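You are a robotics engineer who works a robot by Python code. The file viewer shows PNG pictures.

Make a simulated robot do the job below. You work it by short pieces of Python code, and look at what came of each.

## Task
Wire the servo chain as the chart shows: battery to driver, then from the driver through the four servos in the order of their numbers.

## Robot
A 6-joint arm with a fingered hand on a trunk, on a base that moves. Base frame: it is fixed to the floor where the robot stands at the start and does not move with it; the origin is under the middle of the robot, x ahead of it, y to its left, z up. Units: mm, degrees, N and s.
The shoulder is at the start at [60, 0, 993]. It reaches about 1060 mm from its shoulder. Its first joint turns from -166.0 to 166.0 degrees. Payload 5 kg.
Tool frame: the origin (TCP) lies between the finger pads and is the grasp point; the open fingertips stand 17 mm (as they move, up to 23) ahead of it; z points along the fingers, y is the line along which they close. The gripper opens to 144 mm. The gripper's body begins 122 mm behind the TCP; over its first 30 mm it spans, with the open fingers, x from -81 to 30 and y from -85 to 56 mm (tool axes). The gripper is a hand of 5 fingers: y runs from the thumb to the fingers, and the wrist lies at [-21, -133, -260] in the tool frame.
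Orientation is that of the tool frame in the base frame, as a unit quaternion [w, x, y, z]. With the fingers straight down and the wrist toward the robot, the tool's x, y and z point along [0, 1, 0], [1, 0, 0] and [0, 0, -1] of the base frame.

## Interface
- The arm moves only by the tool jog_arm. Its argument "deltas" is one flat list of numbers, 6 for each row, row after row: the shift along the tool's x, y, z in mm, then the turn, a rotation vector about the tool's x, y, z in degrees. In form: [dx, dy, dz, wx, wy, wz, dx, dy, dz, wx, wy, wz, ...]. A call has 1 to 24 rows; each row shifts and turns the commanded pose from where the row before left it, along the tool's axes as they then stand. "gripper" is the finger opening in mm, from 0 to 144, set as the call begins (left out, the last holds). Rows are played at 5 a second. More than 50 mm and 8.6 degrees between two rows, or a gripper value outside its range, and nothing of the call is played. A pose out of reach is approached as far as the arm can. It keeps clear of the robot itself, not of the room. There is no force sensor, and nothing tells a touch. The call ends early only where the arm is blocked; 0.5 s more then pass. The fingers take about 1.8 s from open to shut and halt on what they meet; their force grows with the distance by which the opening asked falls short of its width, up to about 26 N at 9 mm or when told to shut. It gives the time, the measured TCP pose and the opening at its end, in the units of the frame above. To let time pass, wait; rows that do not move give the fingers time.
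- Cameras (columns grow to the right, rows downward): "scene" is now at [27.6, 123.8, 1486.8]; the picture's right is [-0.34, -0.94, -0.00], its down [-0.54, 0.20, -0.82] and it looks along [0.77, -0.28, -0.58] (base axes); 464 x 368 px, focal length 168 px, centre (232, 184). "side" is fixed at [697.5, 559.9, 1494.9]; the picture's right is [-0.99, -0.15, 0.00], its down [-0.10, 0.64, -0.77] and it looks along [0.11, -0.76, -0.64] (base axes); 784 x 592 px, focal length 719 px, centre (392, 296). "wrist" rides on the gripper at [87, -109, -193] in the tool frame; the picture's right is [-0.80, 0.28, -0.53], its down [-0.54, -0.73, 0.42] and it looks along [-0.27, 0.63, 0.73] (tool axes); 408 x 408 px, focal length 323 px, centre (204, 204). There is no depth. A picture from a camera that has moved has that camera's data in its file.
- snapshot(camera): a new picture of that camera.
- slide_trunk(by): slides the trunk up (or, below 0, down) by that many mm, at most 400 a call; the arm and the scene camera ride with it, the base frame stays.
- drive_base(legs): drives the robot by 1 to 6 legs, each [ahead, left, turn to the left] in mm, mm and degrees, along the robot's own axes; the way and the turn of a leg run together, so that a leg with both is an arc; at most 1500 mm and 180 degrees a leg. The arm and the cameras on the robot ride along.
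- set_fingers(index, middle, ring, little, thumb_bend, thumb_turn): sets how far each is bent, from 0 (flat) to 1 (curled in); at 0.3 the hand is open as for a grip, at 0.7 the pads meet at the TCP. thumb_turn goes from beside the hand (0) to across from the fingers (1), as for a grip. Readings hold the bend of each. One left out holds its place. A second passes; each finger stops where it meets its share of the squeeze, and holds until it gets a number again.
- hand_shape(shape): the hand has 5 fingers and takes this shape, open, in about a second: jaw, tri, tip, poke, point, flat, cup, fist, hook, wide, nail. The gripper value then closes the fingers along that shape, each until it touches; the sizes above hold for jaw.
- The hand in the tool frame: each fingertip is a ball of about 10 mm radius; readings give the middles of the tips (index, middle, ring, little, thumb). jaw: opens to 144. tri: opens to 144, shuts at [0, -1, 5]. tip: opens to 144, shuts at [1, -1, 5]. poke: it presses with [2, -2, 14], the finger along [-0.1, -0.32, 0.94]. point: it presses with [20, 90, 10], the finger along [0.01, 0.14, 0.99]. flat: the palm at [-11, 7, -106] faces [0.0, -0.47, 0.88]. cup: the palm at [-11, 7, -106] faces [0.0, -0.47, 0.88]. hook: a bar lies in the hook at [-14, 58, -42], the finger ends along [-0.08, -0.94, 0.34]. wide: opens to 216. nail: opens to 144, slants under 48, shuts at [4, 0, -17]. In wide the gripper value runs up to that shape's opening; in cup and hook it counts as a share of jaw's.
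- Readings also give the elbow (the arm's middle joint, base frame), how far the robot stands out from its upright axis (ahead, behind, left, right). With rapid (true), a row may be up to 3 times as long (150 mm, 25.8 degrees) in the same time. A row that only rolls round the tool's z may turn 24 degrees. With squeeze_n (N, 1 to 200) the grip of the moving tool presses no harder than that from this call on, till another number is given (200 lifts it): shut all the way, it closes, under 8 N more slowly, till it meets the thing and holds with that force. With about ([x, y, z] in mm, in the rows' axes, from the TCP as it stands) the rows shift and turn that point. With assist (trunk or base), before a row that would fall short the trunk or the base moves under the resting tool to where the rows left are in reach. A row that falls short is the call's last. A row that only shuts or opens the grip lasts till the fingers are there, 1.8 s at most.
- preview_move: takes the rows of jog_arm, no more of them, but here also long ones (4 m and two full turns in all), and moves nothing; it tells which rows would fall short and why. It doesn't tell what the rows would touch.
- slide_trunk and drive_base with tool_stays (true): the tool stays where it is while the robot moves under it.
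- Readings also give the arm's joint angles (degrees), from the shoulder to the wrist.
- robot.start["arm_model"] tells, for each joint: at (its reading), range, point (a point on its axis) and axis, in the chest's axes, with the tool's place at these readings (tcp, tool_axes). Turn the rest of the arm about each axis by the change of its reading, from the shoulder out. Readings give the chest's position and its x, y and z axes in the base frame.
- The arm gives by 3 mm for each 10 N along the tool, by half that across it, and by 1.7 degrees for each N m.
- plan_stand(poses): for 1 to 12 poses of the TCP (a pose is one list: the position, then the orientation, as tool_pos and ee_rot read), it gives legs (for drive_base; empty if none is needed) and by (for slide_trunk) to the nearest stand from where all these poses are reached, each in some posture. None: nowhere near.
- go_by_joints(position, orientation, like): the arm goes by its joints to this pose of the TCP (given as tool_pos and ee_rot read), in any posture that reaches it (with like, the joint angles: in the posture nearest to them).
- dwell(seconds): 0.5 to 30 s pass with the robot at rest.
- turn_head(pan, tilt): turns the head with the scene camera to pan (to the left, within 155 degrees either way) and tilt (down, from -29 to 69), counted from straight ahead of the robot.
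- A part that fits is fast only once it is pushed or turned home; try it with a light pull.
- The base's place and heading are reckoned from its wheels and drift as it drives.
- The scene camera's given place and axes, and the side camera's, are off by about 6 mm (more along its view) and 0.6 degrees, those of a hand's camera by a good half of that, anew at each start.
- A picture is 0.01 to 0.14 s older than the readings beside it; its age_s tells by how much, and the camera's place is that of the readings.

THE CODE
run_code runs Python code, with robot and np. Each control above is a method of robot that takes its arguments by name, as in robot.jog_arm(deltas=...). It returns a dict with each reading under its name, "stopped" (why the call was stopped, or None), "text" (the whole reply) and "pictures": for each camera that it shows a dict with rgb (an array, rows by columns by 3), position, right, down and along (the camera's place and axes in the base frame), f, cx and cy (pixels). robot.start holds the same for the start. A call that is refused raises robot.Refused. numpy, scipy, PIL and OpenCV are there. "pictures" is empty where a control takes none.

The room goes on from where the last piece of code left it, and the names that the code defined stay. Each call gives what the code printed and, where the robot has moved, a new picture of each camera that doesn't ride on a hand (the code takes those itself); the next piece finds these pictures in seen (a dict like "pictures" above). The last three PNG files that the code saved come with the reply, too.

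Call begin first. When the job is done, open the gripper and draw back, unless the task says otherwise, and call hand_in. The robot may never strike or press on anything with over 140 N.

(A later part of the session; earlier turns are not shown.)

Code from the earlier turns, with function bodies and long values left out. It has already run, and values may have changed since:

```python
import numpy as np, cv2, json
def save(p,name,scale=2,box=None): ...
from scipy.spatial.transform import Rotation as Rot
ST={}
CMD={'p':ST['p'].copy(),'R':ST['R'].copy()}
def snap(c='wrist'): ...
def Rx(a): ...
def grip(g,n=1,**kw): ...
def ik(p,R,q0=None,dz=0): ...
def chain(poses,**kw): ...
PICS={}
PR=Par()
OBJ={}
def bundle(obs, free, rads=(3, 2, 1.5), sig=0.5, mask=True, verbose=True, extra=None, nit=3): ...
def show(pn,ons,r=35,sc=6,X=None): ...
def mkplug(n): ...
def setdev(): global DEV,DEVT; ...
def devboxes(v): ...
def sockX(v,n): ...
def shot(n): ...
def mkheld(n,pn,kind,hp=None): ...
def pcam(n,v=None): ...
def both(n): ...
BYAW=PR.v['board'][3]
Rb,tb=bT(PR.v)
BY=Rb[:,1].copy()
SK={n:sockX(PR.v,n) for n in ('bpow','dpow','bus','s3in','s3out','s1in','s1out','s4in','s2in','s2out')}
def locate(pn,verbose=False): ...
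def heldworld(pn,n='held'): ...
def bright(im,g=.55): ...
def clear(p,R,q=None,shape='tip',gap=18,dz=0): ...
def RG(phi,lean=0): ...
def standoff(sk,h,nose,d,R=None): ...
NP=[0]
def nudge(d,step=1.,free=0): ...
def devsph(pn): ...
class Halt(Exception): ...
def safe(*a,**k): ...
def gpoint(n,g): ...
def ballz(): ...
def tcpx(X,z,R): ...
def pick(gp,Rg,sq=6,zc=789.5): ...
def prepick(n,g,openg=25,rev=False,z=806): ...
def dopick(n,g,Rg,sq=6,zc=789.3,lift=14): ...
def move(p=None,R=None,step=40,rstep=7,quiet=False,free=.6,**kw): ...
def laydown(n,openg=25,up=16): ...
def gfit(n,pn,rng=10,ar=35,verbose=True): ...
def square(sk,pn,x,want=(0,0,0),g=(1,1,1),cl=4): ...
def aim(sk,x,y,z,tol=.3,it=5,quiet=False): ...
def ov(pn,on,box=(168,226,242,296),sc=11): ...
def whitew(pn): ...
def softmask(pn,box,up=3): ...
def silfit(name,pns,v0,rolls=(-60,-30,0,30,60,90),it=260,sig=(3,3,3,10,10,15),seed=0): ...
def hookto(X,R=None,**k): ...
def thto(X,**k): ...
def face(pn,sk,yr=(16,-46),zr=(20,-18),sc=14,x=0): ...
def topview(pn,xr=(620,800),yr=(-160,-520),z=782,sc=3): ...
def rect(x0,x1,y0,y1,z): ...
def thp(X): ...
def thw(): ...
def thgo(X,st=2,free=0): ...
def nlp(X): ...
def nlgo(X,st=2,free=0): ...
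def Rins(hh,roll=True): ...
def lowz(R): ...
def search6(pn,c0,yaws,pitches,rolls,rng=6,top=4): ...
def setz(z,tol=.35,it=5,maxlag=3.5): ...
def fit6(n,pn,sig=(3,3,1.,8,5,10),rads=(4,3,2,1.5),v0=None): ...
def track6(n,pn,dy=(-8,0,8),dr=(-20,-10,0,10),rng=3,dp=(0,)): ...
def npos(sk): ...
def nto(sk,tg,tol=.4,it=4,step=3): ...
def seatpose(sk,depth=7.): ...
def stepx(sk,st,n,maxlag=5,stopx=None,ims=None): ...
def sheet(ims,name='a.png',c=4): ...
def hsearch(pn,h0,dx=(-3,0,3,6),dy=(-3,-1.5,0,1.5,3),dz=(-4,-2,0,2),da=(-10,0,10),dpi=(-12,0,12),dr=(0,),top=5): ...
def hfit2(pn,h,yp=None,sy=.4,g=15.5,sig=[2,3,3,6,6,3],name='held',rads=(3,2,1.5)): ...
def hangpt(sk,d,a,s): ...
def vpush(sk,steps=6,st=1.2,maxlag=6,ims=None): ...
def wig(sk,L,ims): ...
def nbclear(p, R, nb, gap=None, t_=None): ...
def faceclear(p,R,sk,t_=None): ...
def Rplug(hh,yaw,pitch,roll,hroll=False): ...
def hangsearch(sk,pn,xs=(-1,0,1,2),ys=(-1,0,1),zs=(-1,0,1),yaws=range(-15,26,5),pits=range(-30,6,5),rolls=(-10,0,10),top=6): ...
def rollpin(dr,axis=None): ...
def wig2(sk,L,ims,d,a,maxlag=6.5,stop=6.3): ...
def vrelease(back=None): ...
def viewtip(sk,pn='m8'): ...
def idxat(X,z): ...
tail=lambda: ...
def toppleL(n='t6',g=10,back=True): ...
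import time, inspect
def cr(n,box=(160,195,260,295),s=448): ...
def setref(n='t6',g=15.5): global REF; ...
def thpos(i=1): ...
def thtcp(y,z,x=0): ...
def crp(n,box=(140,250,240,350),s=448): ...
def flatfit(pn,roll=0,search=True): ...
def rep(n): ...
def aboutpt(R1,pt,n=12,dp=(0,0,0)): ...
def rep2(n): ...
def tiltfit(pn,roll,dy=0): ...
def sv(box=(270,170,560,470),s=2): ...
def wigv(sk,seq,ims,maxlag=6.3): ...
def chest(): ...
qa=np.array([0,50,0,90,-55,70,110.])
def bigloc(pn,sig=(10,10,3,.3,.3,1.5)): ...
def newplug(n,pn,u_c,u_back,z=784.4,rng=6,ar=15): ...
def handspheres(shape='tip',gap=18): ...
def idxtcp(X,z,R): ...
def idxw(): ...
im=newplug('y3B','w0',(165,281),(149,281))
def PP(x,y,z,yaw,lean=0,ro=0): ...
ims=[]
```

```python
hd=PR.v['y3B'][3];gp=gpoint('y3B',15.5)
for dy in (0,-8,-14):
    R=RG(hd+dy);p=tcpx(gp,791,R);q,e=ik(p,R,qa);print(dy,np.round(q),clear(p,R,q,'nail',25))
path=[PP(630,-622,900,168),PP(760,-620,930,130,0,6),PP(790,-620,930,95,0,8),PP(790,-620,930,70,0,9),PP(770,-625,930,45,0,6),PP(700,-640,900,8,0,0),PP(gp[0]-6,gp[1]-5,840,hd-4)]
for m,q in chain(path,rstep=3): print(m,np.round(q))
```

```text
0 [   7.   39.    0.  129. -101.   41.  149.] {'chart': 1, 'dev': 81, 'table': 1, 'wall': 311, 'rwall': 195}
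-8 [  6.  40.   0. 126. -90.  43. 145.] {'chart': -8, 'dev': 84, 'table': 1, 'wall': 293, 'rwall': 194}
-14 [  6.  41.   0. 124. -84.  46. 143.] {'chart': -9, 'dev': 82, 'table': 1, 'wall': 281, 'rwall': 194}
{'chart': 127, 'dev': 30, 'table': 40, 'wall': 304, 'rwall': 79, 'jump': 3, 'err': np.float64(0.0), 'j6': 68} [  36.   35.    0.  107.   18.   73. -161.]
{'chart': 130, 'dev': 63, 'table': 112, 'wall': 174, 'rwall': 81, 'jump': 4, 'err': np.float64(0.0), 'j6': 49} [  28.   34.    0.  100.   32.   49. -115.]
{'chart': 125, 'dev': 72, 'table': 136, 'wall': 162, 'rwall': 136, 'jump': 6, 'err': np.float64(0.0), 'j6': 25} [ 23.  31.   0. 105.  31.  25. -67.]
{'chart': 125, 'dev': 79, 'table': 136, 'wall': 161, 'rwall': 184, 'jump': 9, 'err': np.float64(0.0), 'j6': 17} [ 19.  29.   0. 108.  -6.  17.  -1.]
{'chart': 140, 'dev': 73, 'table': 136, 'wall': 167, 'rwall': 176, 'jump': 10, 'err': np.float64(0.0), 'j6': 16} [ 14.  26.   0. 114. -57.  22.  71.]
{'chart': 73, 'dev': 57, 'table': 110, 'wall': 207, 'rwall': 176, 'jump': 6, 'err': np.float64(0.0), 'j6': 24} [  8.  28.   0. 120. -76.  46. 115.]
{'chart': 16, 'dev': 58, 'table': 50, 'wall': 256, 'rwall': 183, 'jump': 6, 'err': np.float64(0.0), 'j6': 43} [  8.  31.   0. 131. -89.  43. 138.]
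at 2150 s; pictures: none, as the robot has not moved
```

```python
for dxy in ((0,0),(0,-25),(0,-40)):
  for lean,ro in ((0,0),(0,2),(4,0),(4,2),(7,0)):
    R=RG(hd,lean)@Rx(ro);p=tcpx(gp[:2]+dxy,791,R);q,e=ik(p,R,qa);print(dxy,lean,ro,clear(p,R,q,'nail',25))
```

```text
(0, 0) 0 0 {'chart': 1, 'dev': 81, 'table': 1, 'wall': 311, 'rwall': 195}
(0, 0) 0 2 {'chart': 9, 'dev': 80, 'table': 0, 'wall': 310, 'rwall': 194}
(0, 0) 4 0 {'chart': -5, 'dev': 74, 'table': 1, 'wall': 299, 'rwall': 196}
(0, 0) 4 2 {'chart': 3, 'dev': 74, 'table': 0, 'wall': 297, 'rwall': 195}
(0, 0) 7 0 {'chart': -7, 'dev': 69, 'table': 1, 'wall': 290, 'rwall': 196}
(0, -25) 0 0 {'chart': 25, 'dev': 87, 'table': 1, 'wall': 310, 'rwall': 170}
(0, -25) 0 2 {'chart': 33, 'dev': 87, 'table': 0, 'wall': 309, 'rwall': 169}
(0, -25) 4 0 {'chart': 20, 'dev': 81, 'table': 1, 'wall': 298, 'rwall': 171}
(0, -25) 4 2 {'chart': 28, 'dev': 81, 'table': 0, 'wall': 296, 'rwall': 170}
(0, -25) 7 0 {'chart': 18, 'dev': 76, 'table': 1, 'wall': 288, 'rwall': 171}
(0, -40) 0 0 {'chart': 39, 'dev': 93, 'table': 1, 'wall': 309, 'rwall': 155}
(0, -40) 0 2 {'chart': 48, 'dev': 93, 'table': 0, 'wall': 308, 'rwall': 154}
(0, -40) 4 0 {'chart': 35, 'dev': 87, 'table': 1, 'wall': 297, 'rwall': 156}
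(0, -40) 4 2 {'chart': 43, 'dev': 87, 'table': 0, 'wall': 295, 'rwall': 155}
(0, -40) 7 0 {'chart': 33, 'dev': 82, 'table': 1, 'wall': 288, 'rwall': 156}
at 2150 s; pictures: none, as the robot has not moved
```

```python
R=RG(173);grip(28,n=2,squeeze_n=5)
pick(gpoint('y3B',12),R,sq=5,zc=789.3)
move(CMD['p']+[0,0,5],step=3,quiet=True,free=0);move(CMD['p']+[0,-25,0],RG(168),step=4,rstep=1,quiet=True,free=0)
move(CMD['p']+[0,0,790.3-ballz()],step=2.5,quiet=True,free=0);grip(0,n=4)
grip(25,n=4);move(CMD['p']+[0,0,16],step=5,quiet=True);move(CMD['p']+[5,-3,0],step=5,quiet=True)
shot('g4');PR.add('y3B',[646,-645,784.4,0,0,0],[6,6,.01,15,.01,.01]);mkplug('y3B');gfit('y3B','g4',6,15);sheet([bright(show('g4',['y3B'],30,7),.8)],'a.png',1)
hd=PR.v['y3B'][3];gp=gpoint('y3B',15.5);R=RG(hd);p=tcpx(gp,791,R);q,e=ik(p,R,qa);print(clear(p,R,q,'nail',25))
```

```text
ball z 790.6 791.0 gap 11.5 [[4.8, 15.8, -16.1], [3.4, -17.3, -18.4]]
  search [ 647.  -646.4  784.4   -3.     0.     0. ] 562.0
  y3B @ g4 [ 646.3 -645.9  784.4    0.5    0.    -0. ]
{'chart': 15, 'dev': 86, 'table': 1, 'wall': 290, 'rwall': 171}
at 2163 s; pictures: scene, side, a.png
```

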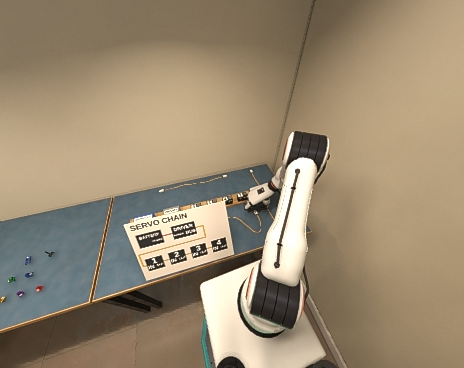

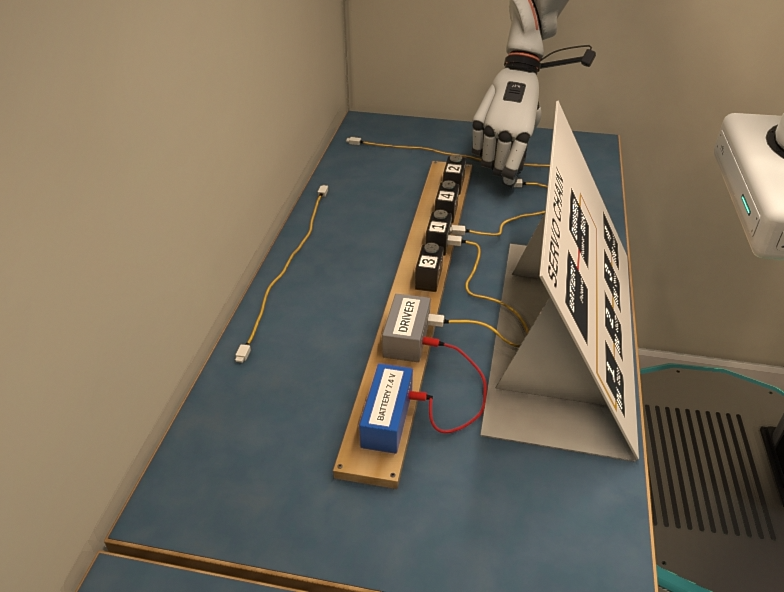

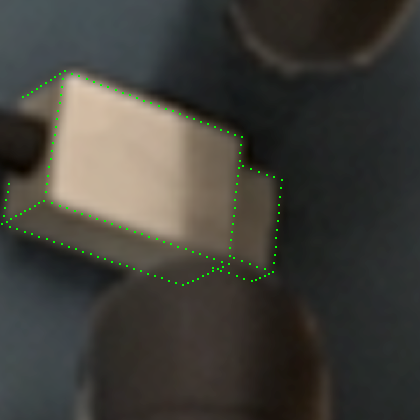

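```python
path=[PP(630,-640,900,168),PP(760,-620,930,130,0,6),PP(790,-620,930,95,0,8),PP(790,-620,930,70,0,9),PP(770,-625,930,45,0,6),PP(700,-655,900,8,0,0),PP(gp[0]-8,gp[1]-3,835,hd)]
safe(path,cl=10,step=20,rstep=4)
Rg=prepick('y3B',15.5);h0,ims=dopick('y3B',15.5,Rg,zc=788.3)
sheet(ims,'a.png',2)
```

```text
at [ 619.1 -649.6  817.8] err [-0.2  0.5  0.2] [ 0.1  0.2 -0.3] gap 25.2 J [10.0, 32.3, 0.0, 128.5, -86.3, 44.0, 136.6]
  y3B @ w1 [ 647.1 -647.   784.4    3.5    0.    -0. ]
ball z 791.5 790.4 gap 11.8 [[4.8, 15.2, -16.8], [2.2, -16.3, -17.9]]
  y3B @ g0 [ 645.6 -649.   784.4    5.8    0.    -0. ]
in hand [18.9 -0.6 11.9  2.2  0.3  0.1]
  held@ g1 [18.1, -0.5, 11.1, -0.0, 4.7, 4.1] +- [0.2, 0.3, 0.5, 0.9, 1.1, 2.1] gap 10.5
at 2184 s; pictures: scene, side, a.png
```

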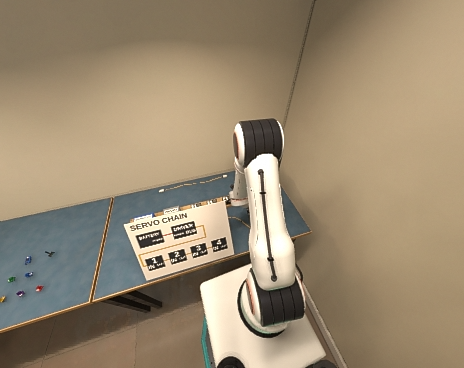

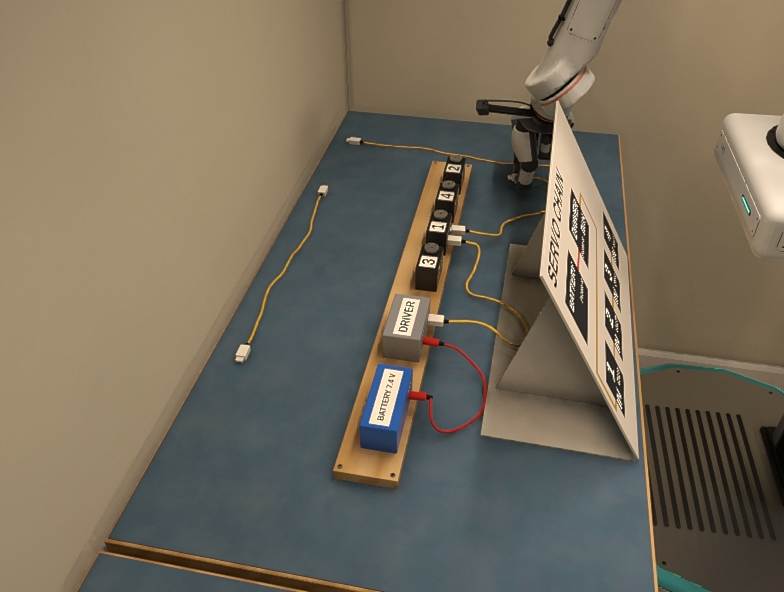

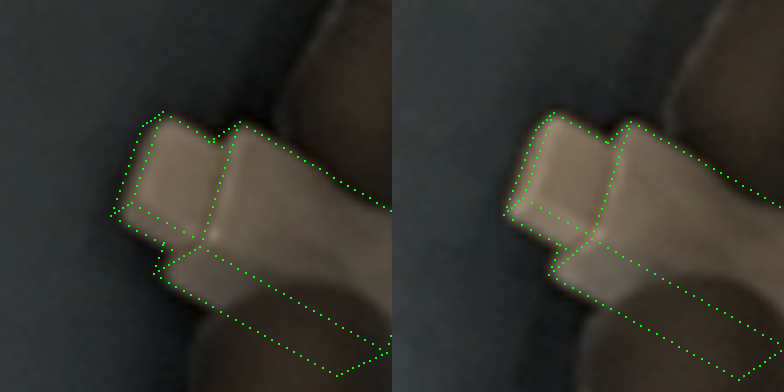

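```python
laydown('y3B');Rg=prepick('y3B',17);h0,ims=dopick('y3B',17,Rg,zc=788.3)
sheet(ims,'a.png',2)
```

```text
y3B @ g4 [ 646.5 -646.9  784.4    7.7    0.     0. ]
  y3B @ w1 [ 646.1 -644.6  784.4    7.4    0.     0. ]
ball z 791.3 789.2 gap 12.4 [[3.1, 14.9, -17.1], [3.0, -15.8, -18.9]]
  y3B @ g0 [ 646.1 -644.5  784.4    7.4    0.     0. ]
in hand [20.3  1.1 11.1 -0.  -0.1  0.5]
  held@ g1 [20.9, 0.9, 12.4, 4.0, 7.0, -5.1] +- [0.2, 0.3, 0.5, 1.1, 1.4, 2.2] gap 11.3
at 2194 s; pictures: scene, side, a.png
```

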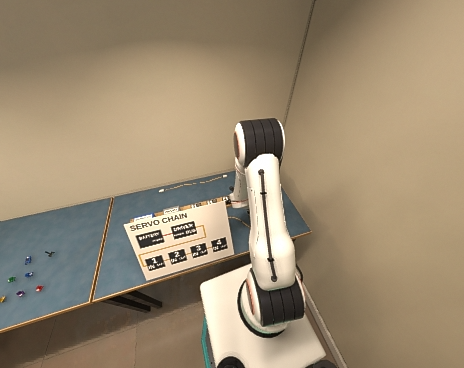

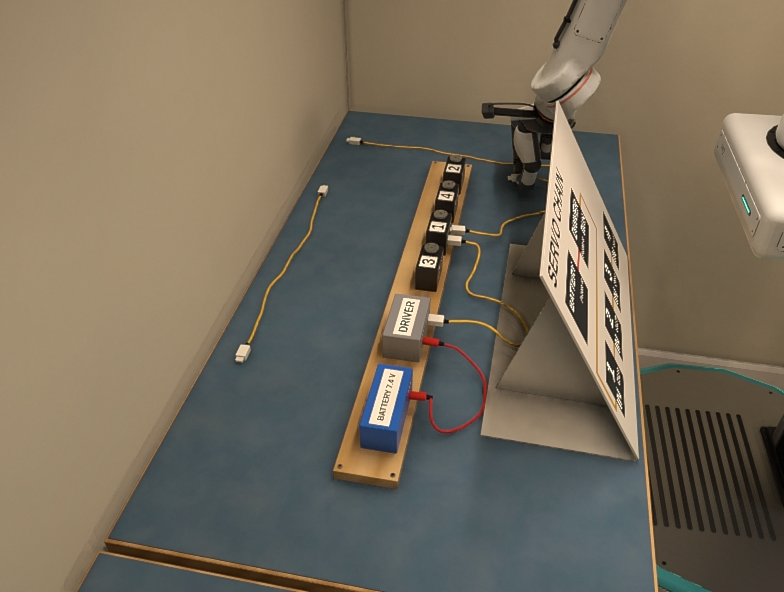

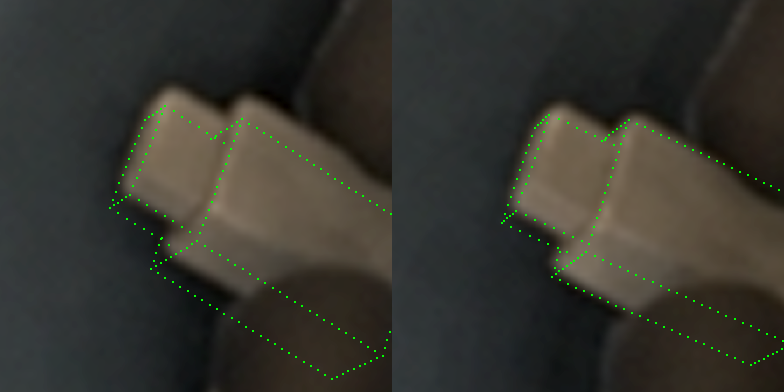

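```python
grip(0,n=2,squeeze_n=8)
safe([PP(660,-648,830,2),PP(692,-640,828,-2)],cl=6,step=6,rstep=2)
shot('g2');ims=[]
for h in ([19.8,-.5,11.3,0,0,0],[20,-.8,11,0,3,-4]):
    ims.append(hfit2('g2',np.array(h,float),-.5,sig=[1.5,1.5,1.5,4,4,4],rads=(4,3,2,1.5)))
sheet(ims,'a.png',2)
```

```text
at [ 687.7 -640.5  808.7] err [-0.8  0.4 -1.9] [0.  0.1 0.2] gap 9.7 J [7.3, 39.4, 0.0, 115.3, -76.8, 48.6, 127.3]
  held@ g2 [20.7, -0.3, 11.4, 0.8, 5.1, 7.5] +- [0.3, 0.4, 0.6, 0.9, 1.4, 1.6] gap 9.7
  held@ g2 [20.7, -0.4, 11.2, 0.4, 5.7, 6.4] +- [0.2, 0.4, 0.6, 0.9, 1.4, 1.7] gap 9.7
at 2198 s; pictures: scene, side, a.png
```

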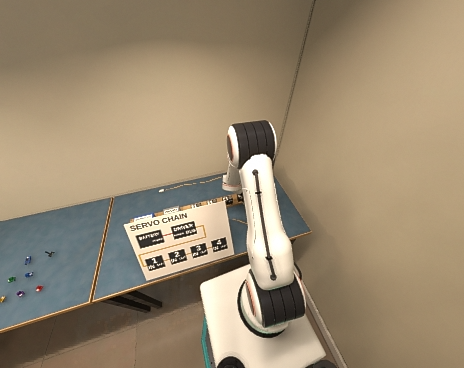

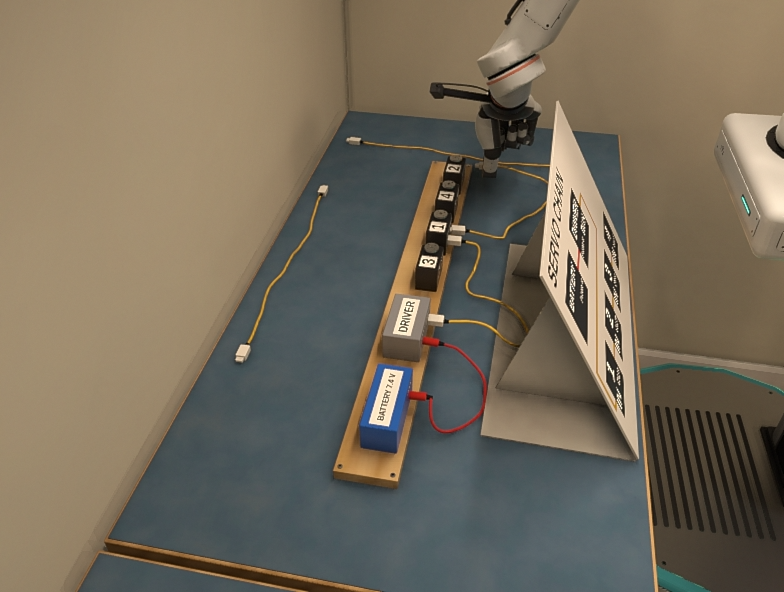

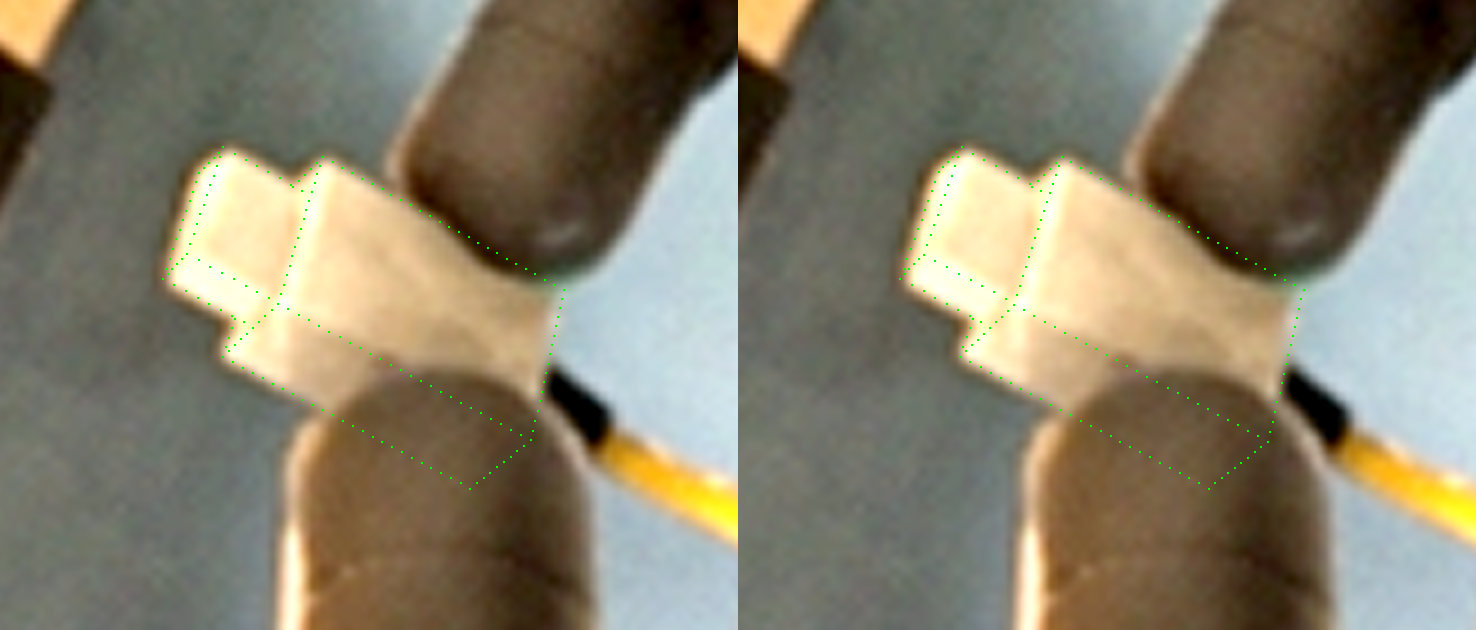

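```python
hh=PR.v['held'].copy();sk='s2in'
Ri=Rplug(hh,0,3.5,.5,hroll=True);ps=standoff(sk,hh,7,9,Ri);print(np.round(ps,1),clear(ps,Ri,None,'nail',10))
mid=standoff(sk,hh,7,11,RG(BYAW))+BY*-20
safe([(mid,RG(BYAW)@Rx(-2)),(ps,Ri)],cl=5,step=6,rstep=2,verbose=True)
def meas2(sk,pn='m5',sig=[1,1,1.5,3,2,2.5]):
    both(pn);locate(pn);devsph(pn);im=hfit2(pn,PR.v['held'].copy(),-.5,sig=sig)
    R_,t_=heldworld(pn);print('plug angles vs board',np.round(Rot.from_matrix(Rb.T@R_).as_euler('ZYX',degrees=True),1),'tip',np.round(Rb.T@(t_+R_[:,0]*7-SK[sk]),1),'dp',np.round(PR.v['dp_'+pn],1));return im
im=meas2(sk);sheet([im],'a.png',1);save(bright(PICS['m5']['rgb'],.8),'b.png',2)
```

```text
[ 699.4 -585.9  806. ] {'chart': 9, 'dev': 22, 'table': 30, 'wall': 221, 'rwall': 241}
{'chart': 18, 'dev': 24, 'table': 34, 'wall': 216, 'rwall': 199, 'jump': 3, 'err': np.float64(0.0), 'j6': 51} [  1.5  40.9   0.  113.7 -75.2  53.6 129.3]
{'chart': 4, 'dev': 22, 'table': 30, 'wall': 221, 'rwall': 241, 'jump': 7, 'err': np.float64(0.0), 'j6': 57} [ -2.9  42.3   0.  114.  -79.3  57.4 135.9]
NOT MOVED
Traceback (most recent call last):
  File "code428", line 4, in <module>
    safe([(mid,RG(BYAW)@Rx(-2)),(ps,Ri)],cl=5,step=6,rstep=2,verbose=True)
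    ~~~~^^^^^^^^^^^^^^^^^^^^^^^^^^^^^^^^^^^^^^^^^^^^^^^^^^^^^^^^^^^^^^^^^^
  File "code78", line 4, in safe
    if not _safe(*a,**k): raise Halt('safe')
                          ^^^^^^^^^^^^^^^^^^
Halt: safe
at 2198 s; pictures: none, as the robot has not moved
```

```python
def meas2(sk,pn='m5',sig=[1,1,1.5,3,2,2.5]):
    both(pn);locate(pn);devsph(pn);im=hfit2(pn,PR.v['held'].copy(),-.5,sig=sig)
    R_,t_=heldworld(pn);print('plug angles vs board',np.round(Rot.from_matrix(Rb.T@R_).as_euler('ZYX',degrees=True),1),'tip',np.round(Rb.T@(t_+R_[:,0]*7-SK[sk]),1),'dp',np.round(PR.v['dp_'+pn],1));return im
Ri=Rplug(hh,0,5,.5,hroll=True);ps=standoff(sk,hh,7,9,Ri)
safe([(mid,RG(BYAW)@Rx(-2)),(ps,Ri)],cl=5,step=6,rstep=2,verbose=True)
im=meas2(sk);sheet([im],'a.png',1);save(bright(PICS['m5']['rgb'],.8),'b.png',2)
```

```text
{'chart': 18, 'dev': 24, 'table': 34, 'wall': 216, 'rwall': 199, 'jump': 3, 'err': np.float64(0.0), 'j6': 51} [  1.5  40.9   0.  113.7 -75.2  53.6 129.3]
{'chart': 9, 'dev': 22, 'table': 31, 'wall': 216, 'rwall': 241, 'jump': 5, 'err': np.float64(0.0), 'j6': 58} [ -2.9  42.6   0.  113.  -77.8  58.4 132.8]
at [ 699.7 -586.5  806.8] err [ 0.6 -0.6  0.1] [-0.2 -0.2 -0. ] gap 9.7 J [-2.8, 42.6, 0.0, 112.9, -78.2, 58.6, 133.0]
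  held@ m5 [20.7, -0.4, 11.2, 0.4, 5.4, 7.7] +- [0.2, 0.3, 0.6, 0.9, 1.2, 1.6] gap 9.7
plug angles vs board [-0.1  4.6  2.2] tip [-9.5  2.1  1. ] dp [-0.4  2.3  1.9  0.6  0.1 -0. ]
at 2201 s; pictures: scene, side, a.png, b.png
```

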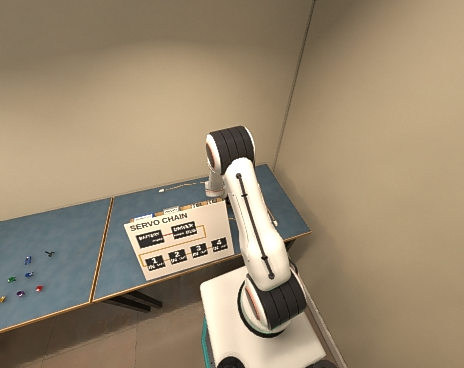

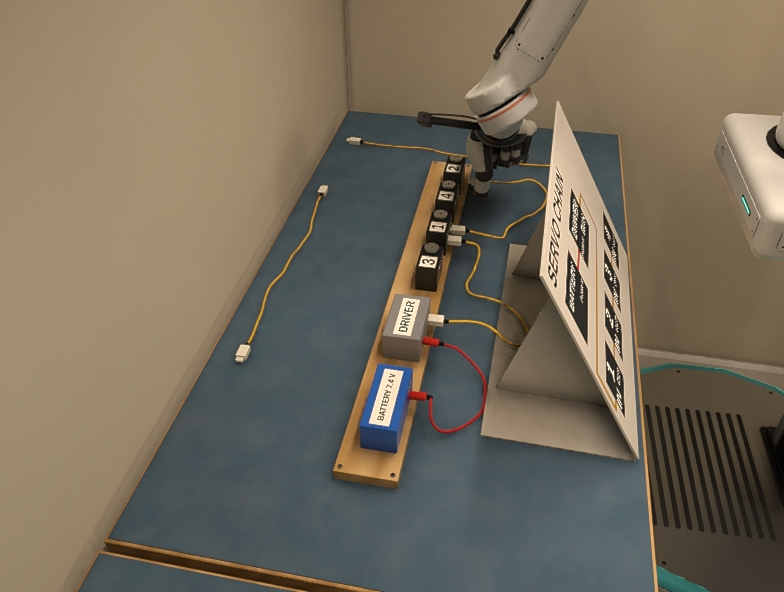

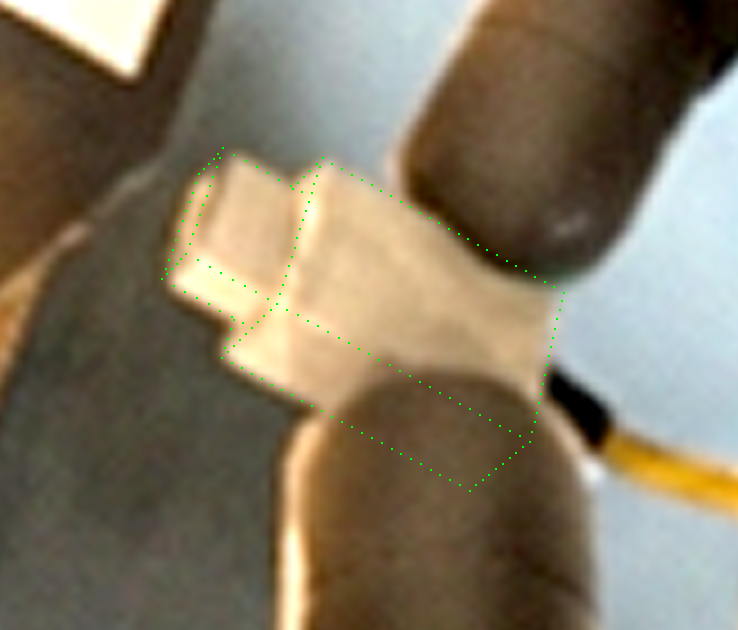

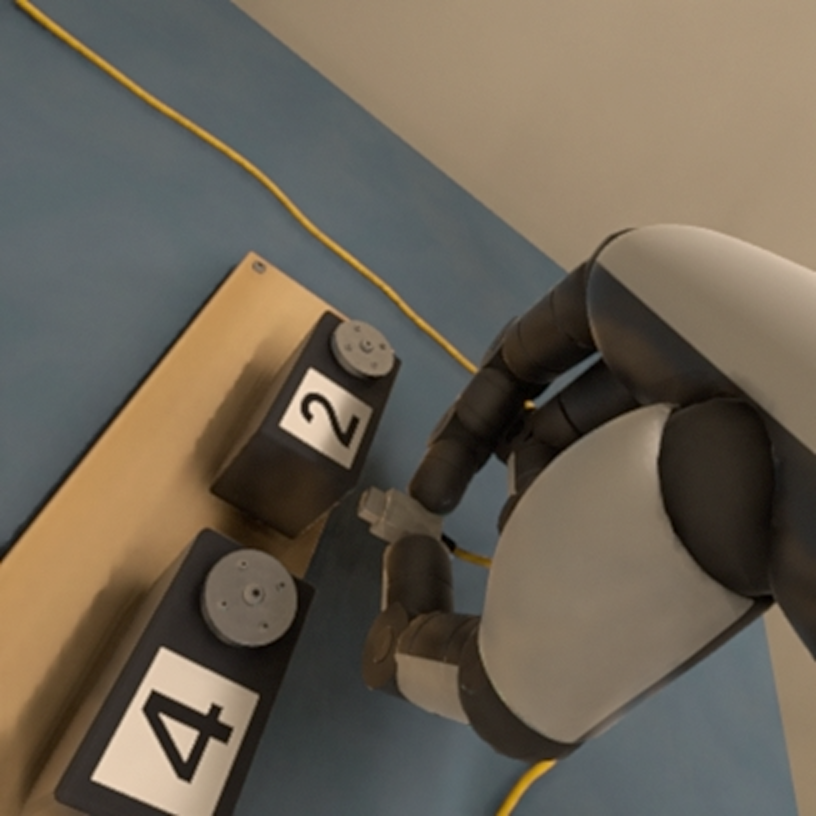

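```python
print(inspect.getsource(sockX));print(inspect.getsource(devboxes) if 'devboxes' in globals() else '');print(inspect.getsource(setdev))
for k in PR.v:
    if k in ('s1','s2','s3','s4','board','servo','sv','drv','he') or k.startswith(('sv','srv','bo','sock')): print(k,np.round(PR.v[k],2))
for k in ('s3in','s3out','s1in','s1out','s4in','s4out','s2in','s2out'): print(k,np.round(Rb.T@(SK[k]-tb),2))
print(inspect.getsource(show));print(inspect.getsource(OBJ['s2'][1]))
save(ov('m5',['s2','s4'],(20,130,220,408),5),'a.png',1)
```

```text
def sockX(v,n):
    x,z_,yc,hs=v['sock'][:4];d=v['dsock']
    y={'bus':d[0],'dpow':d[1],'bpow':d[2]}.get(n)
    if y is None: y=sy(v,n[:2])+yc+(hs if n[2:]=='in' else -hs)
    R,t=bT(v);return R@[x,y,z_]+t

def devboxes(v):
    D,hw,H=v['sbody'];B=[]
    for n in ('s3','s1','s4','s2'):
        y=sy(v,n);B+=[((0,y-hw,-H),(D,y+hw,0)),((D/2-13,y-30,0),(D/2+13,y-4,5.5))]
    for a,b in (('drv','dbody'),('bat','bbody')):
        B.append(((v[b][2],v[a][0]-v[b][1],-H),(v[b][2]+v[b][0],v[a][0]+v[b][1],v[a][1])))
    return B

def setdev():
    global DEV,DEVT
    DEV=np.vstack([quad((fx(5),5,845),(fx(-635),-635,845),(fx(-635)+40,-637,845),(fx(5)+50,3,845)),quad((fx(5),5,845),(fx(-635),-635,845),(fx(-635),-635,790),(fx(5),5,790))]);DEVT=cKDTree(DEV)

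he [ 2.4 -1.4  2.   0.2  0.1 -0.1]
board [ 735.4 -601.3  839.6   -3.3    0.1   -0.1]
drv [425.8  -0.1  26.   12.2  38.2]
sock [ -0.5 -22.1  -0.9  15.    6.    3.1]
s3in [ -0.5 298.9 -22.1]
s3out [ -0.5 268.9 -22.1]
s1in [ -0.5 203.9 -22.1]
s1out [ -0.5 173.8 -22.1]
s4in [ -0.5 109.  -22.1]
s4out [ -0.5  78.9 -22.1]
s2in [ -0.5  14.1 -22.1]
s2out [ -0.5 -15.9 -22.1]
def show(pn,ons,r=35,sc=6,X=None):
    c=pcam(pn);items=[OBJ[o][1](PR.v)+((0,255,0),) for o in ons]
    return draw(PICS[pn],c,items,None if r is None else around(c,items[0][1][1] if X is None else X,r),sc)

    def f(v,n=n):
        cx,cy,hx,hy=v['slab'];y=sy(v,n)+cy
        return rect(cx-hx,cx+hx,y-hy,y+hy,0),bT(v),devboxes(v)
at 2201 s; pictures: a.png
```

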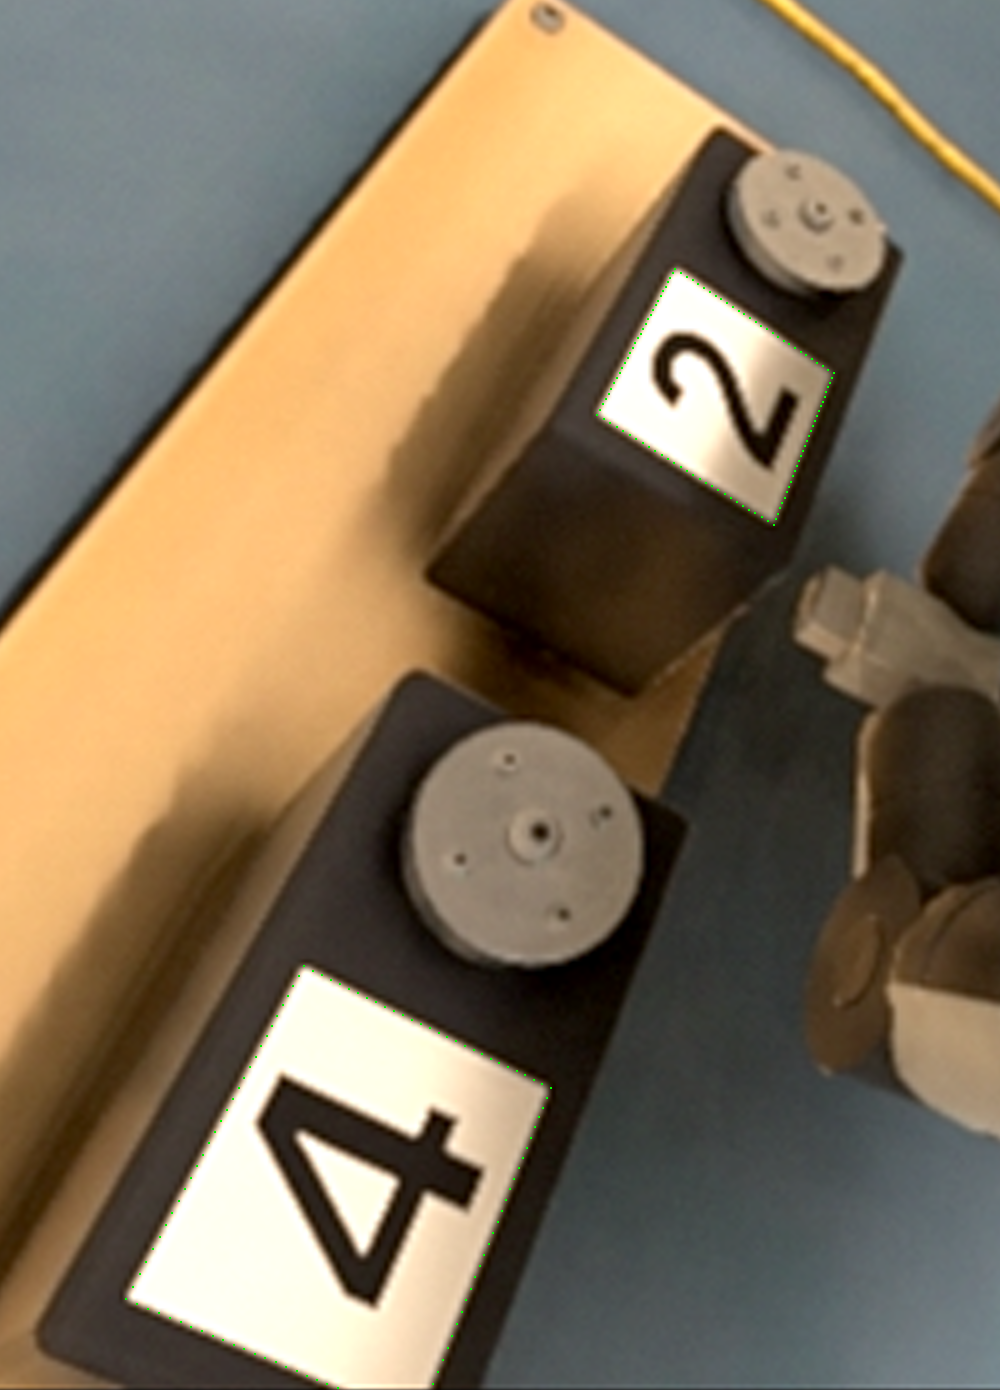

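```python
for n in ('k347','k350','k352','k346','m6'): print(n,np.round(PR.v['dp_'+n],2))
import itertools
for n in ['k%d'%i for i in range(200,340,12)]:
    if n in PICS: print(n,np.round(PICS[n]['tp']),np.round(PR.v['dp_'+n],2))
aim('s2in',-7,0,.3)
n='k%d'%NP[0];print(np.round(PR.v['dp_'+n],2))
for rs in (.2,.05):
    PR.s['dp_'+n][:]=[2,2,2,rs,rs,rs];SD=bundle([(n,o) for o in ('s2','s4')],['dp_'+n],rads=(2,1.5),verbose=False);R_,t_=heldworld(n)
    print(rs,np.round(PR.v['dp_'+n],2),np.round(SD['dp_'+n],2),np.round(Rb.T@(t_+R_[:,0]*7-SK[sk]),2))
```

```text
k347 [-0.3  0.7  0.3  0.   0.  -0.1]
k350 [-0.8  1.3 -0.9  0.1  0.  -0. ]
k352 [ 0.1  1.2  0.5 -0.   0.  -0.1]
k346 [-0.1  0.6  0.3  0.   0.  -0.1]
m6 [ 0.5 -0.   1.2  0.1  0.  -0. ]
k200 [ 725. -425.  808.] [ 0.1 -0.5  0.1  0.1  0.  -0.1]
k212 [ 713. -427.  815.] [-0.7  1.2 -0.   0.1 -0.  -0.1]
k224 [ 725. -427.  811.] [-1.2  0.9  0.4  0.2  0.  -0.1]
k236 [ 709. -423.  810.] [-0.4  0.7  0.4  0.1  0.   0. ]
k248 [ 710. -428.  822.] [ 0.3  1.1  0.2  0.1  0.  -0.1]
k260 [ 714. -426.  821.] [1.4 0.4 0.5 0.2 0.  0. ]
k272 [ 739. -199.  806.] [-0.5  0.4 -0.3  0.1  0.1 -0.1]
k284 [ 716. -397.  812.] [-1.2  0.8  0.1 -0.   0.2 -0.1]
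k296 [ 721. -396.  811.] [ 0.1 -0.8  0.2 -0.   0.2 -0.1]
k308 [ 706. -403.  817.] [ 1.1 -0.4  0.5  0.1  0.2 -0.1]
k320 [ 708. -393.  824.] [-0.   0.3  0.1  0.2  0.1 -0.2]
k332 [ 715. -394.  823.] [ 0.1  1.4  0.9  0.1  0.1 -0.2]
aim [-6.9 -0.2  0.4] tries 3 lag [ 0.  -0.3 -0.6]
[ 0.5  2.5  0.9  0.5  0.1 -0.1]
0.2 [ 0.5  2.5  0.9  0.5  0.1 -0.1] [0.1 0.1 0.2 0.1 0.2 0. ] [-6.9 -0.2  0.4]
0.05 [ 0.5  1.9  0.5  0.1  0.  -0. ] [0.1 0.1 0.1 0.1 0.1 0. ] [-6.9 -0.7  0. ]
at 2204 s; pictures: scene, side
```

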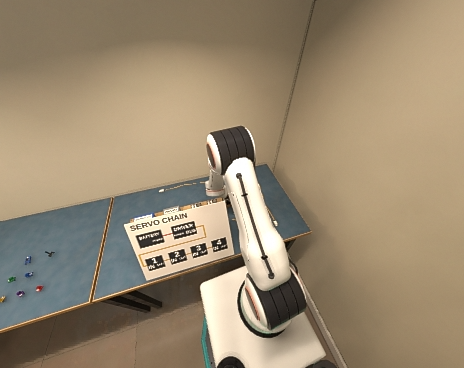

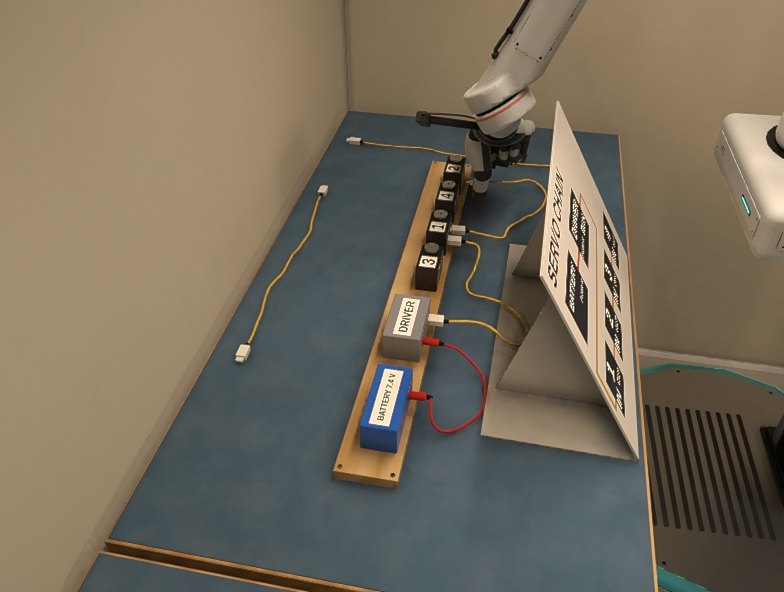

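```python
im=meas2(sk,'m6')
try: square(sk,'m6',-4,want=(0,3.2,1),cl=8)
except Halt as e: print('halt',e)
print(clear(ST['p'],ST['R'],np.array(ST['r']['joint angles']),'nail',10))
aim(sk,-3.5,.25,.5);aim(sk,-1.5,.25,.5,tol=.35)
ims=[];stepx(sk,1.1,7,maxlag=2.4,ims=ims)
sheet(ims,'a.png',4)
```

```text
held@ m6 [20.8, -0.4, 11.2, 0.2, 5.7, 10.2] +- [0.3, 0.4, 0.6, 0.9, 1.3, 1.5] gap 9.7
plug angles vs board [-0.3  5.   4.8] tip [-6.8 -0.2  0.4] dp [ 0.5  2.5  0.9  0.5  0.1 -0.1]
  square {'chart': 12, 'dev': 16, 'table': 26, 'wall': 218, 'rwall': 242}
{'chart': -1, 'dev': 15, 'table': 26, 'wall': 217, 'rwall': 242}
aim [-3.6  0.6  0.7] tries 5 lag [1.  0.8 0.1]
aim [-1.8  0.1  0.5] tries 2 lag [-1.2  0.5 -0.1]
k378 pinch [-25.2   2.1   6.4] tip [-0.7 -0.1  0.9] lag [-0.9  0.2 -0.7] gap 9.7
k379 pinch [-24.4   2.    6.4] tip [ 0.1 -0.2  0.8] lag [-1.1  1.  -0.5] gap 9.7
k380 pinch [-24.1   2.3   6.4] tip [0.4 0.1 0.9] lag [-0.3 -0.   1. ] gap 9.7
k381 pinch [-23.1   2.2   6.8] tip [1.4 0.1 1.2] lag [-1.7  0.1  1.5] gap 9.7
k382 pinch [-21.8  -1.7   8.2] tip [ 2.7 -3.9  2.7] lag [-1.2  1.1  0.3] gap 9.7
k383 pinch [-21.8   1.9   6.9] tip [ 2.7 -0.2  1.3] lag [-2.5  1.5  1.7] gap 9.6
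at 2211 s; pictures: scene, side, a.png
```

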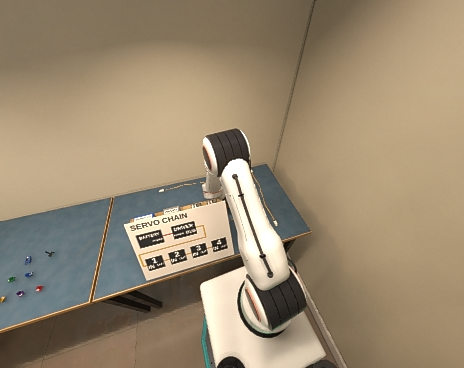

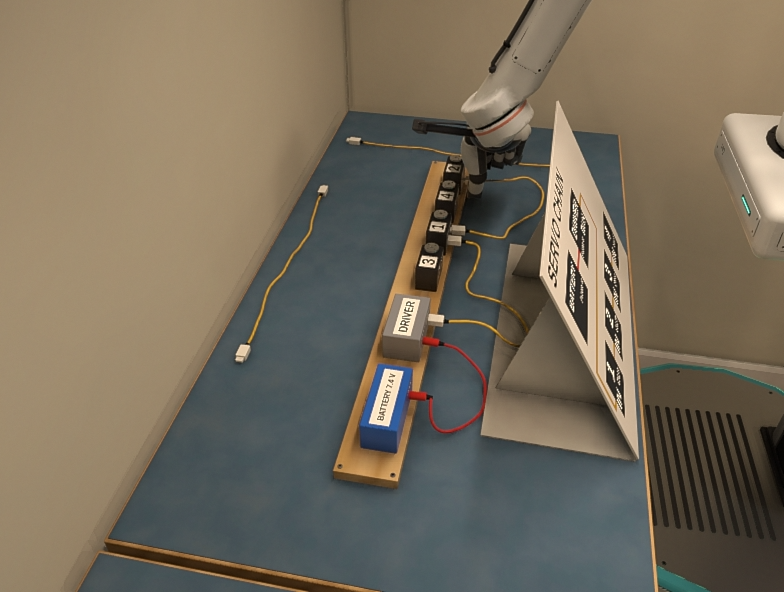

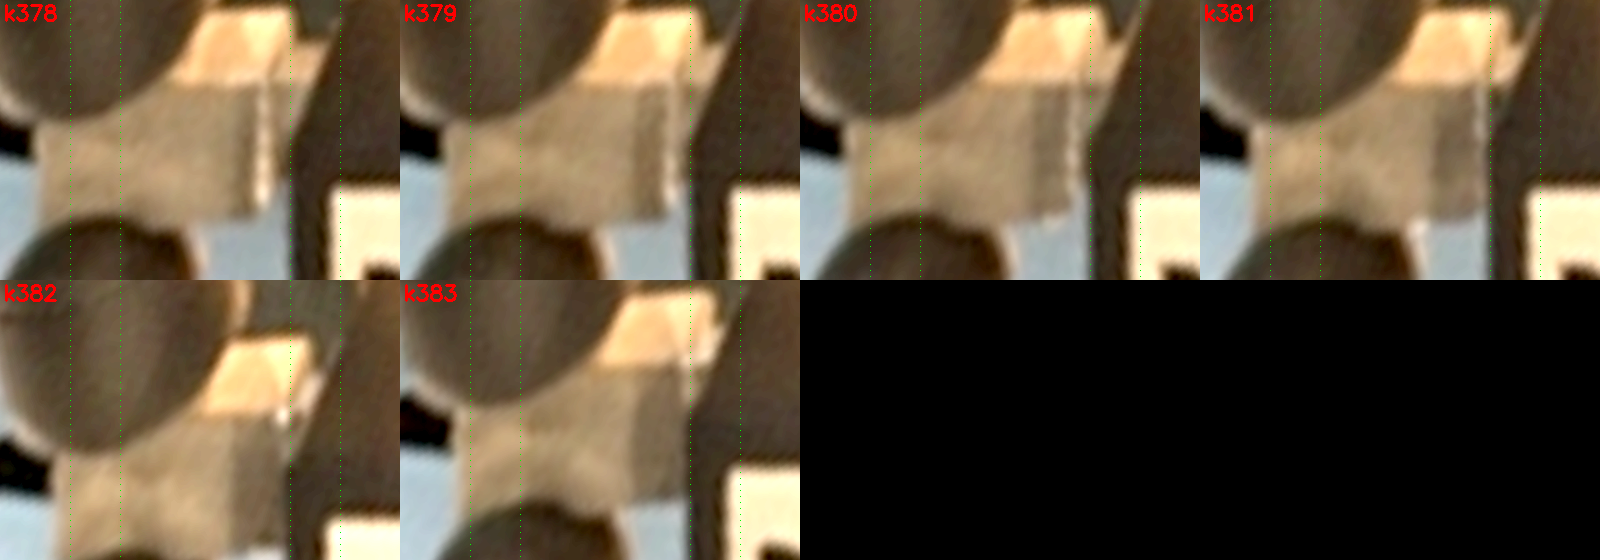

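```python
nudge([-6,0,0],1.5)
DP0=np.array([0.,1.6,.5,0,0,0])
def locate(pn,verbose=False):
    ons=[o for o in ('s3','s1','s4','s2','drv','bat') if np.linalg.norm(pcam(pn)[0]-(Rb@OBJ[o][1](PR.v)[0][0][0]+tb))<420]
    PR.add('dp_'+pn,DP0.copy(),[1,1,1,.15,.15,.15])
    SD=bundle([(pn,o) for o in ons],['dp_'+pn],rads=(4,2.5,1.5),verbose=False)
    if verbose: print(pn,'dp',np.round(PR.v['dp_'+pn],2).tolist(),np.round(SD['dp_'+pn],2).tolist())
im=meas2(sk,'m6',sig=[1,1,1.5,3,3,4]);ims=[im]
for n in ('k378','k383'):
    locate(n);devsph(n);h_=PR.v['held'].copy();ims.append(hfit2(n,h_,None,sig=[2,1,1,5,4,3],name='tmp'))
sheet(ims[:2],'a.png',2);save(ov('m6',['s2',mkheld('held','m6','white')[1]],(130,170,240,290),9),'b.png',1)
print(snap('side')['rgb'].shape)
```

```text
held@ m6 [20.6, -0.1, 10.9, 1.4, 6.6, 10.1] +- [0.3, 0.4, 0.7, 1.2, 1.7, 1.5] gap 9.6
plug angles vs board [0.9 4.2 0.7] tip [-2.   0.4  1.3] dp [ 0.9  1.   0.9  0.4  0.1 -0.1]
  held@ k378 [21.1, -0.2, 11.2, 1.3, 5.1, 10.6] +- [0.4, 0.5, 0.8, 1.5, 1.9, 1.4] gap 9.7
  held@ k383 [19.6, 0.0, 10.9, 4.0, 5.0, 9.8] +- [0.5, 0.5, 0.8, 1.7, 2.5, 1.3] gap 9.6
(592, 784, 3)
at 2213 s; pictures: scene, side, a.png, b.png
```

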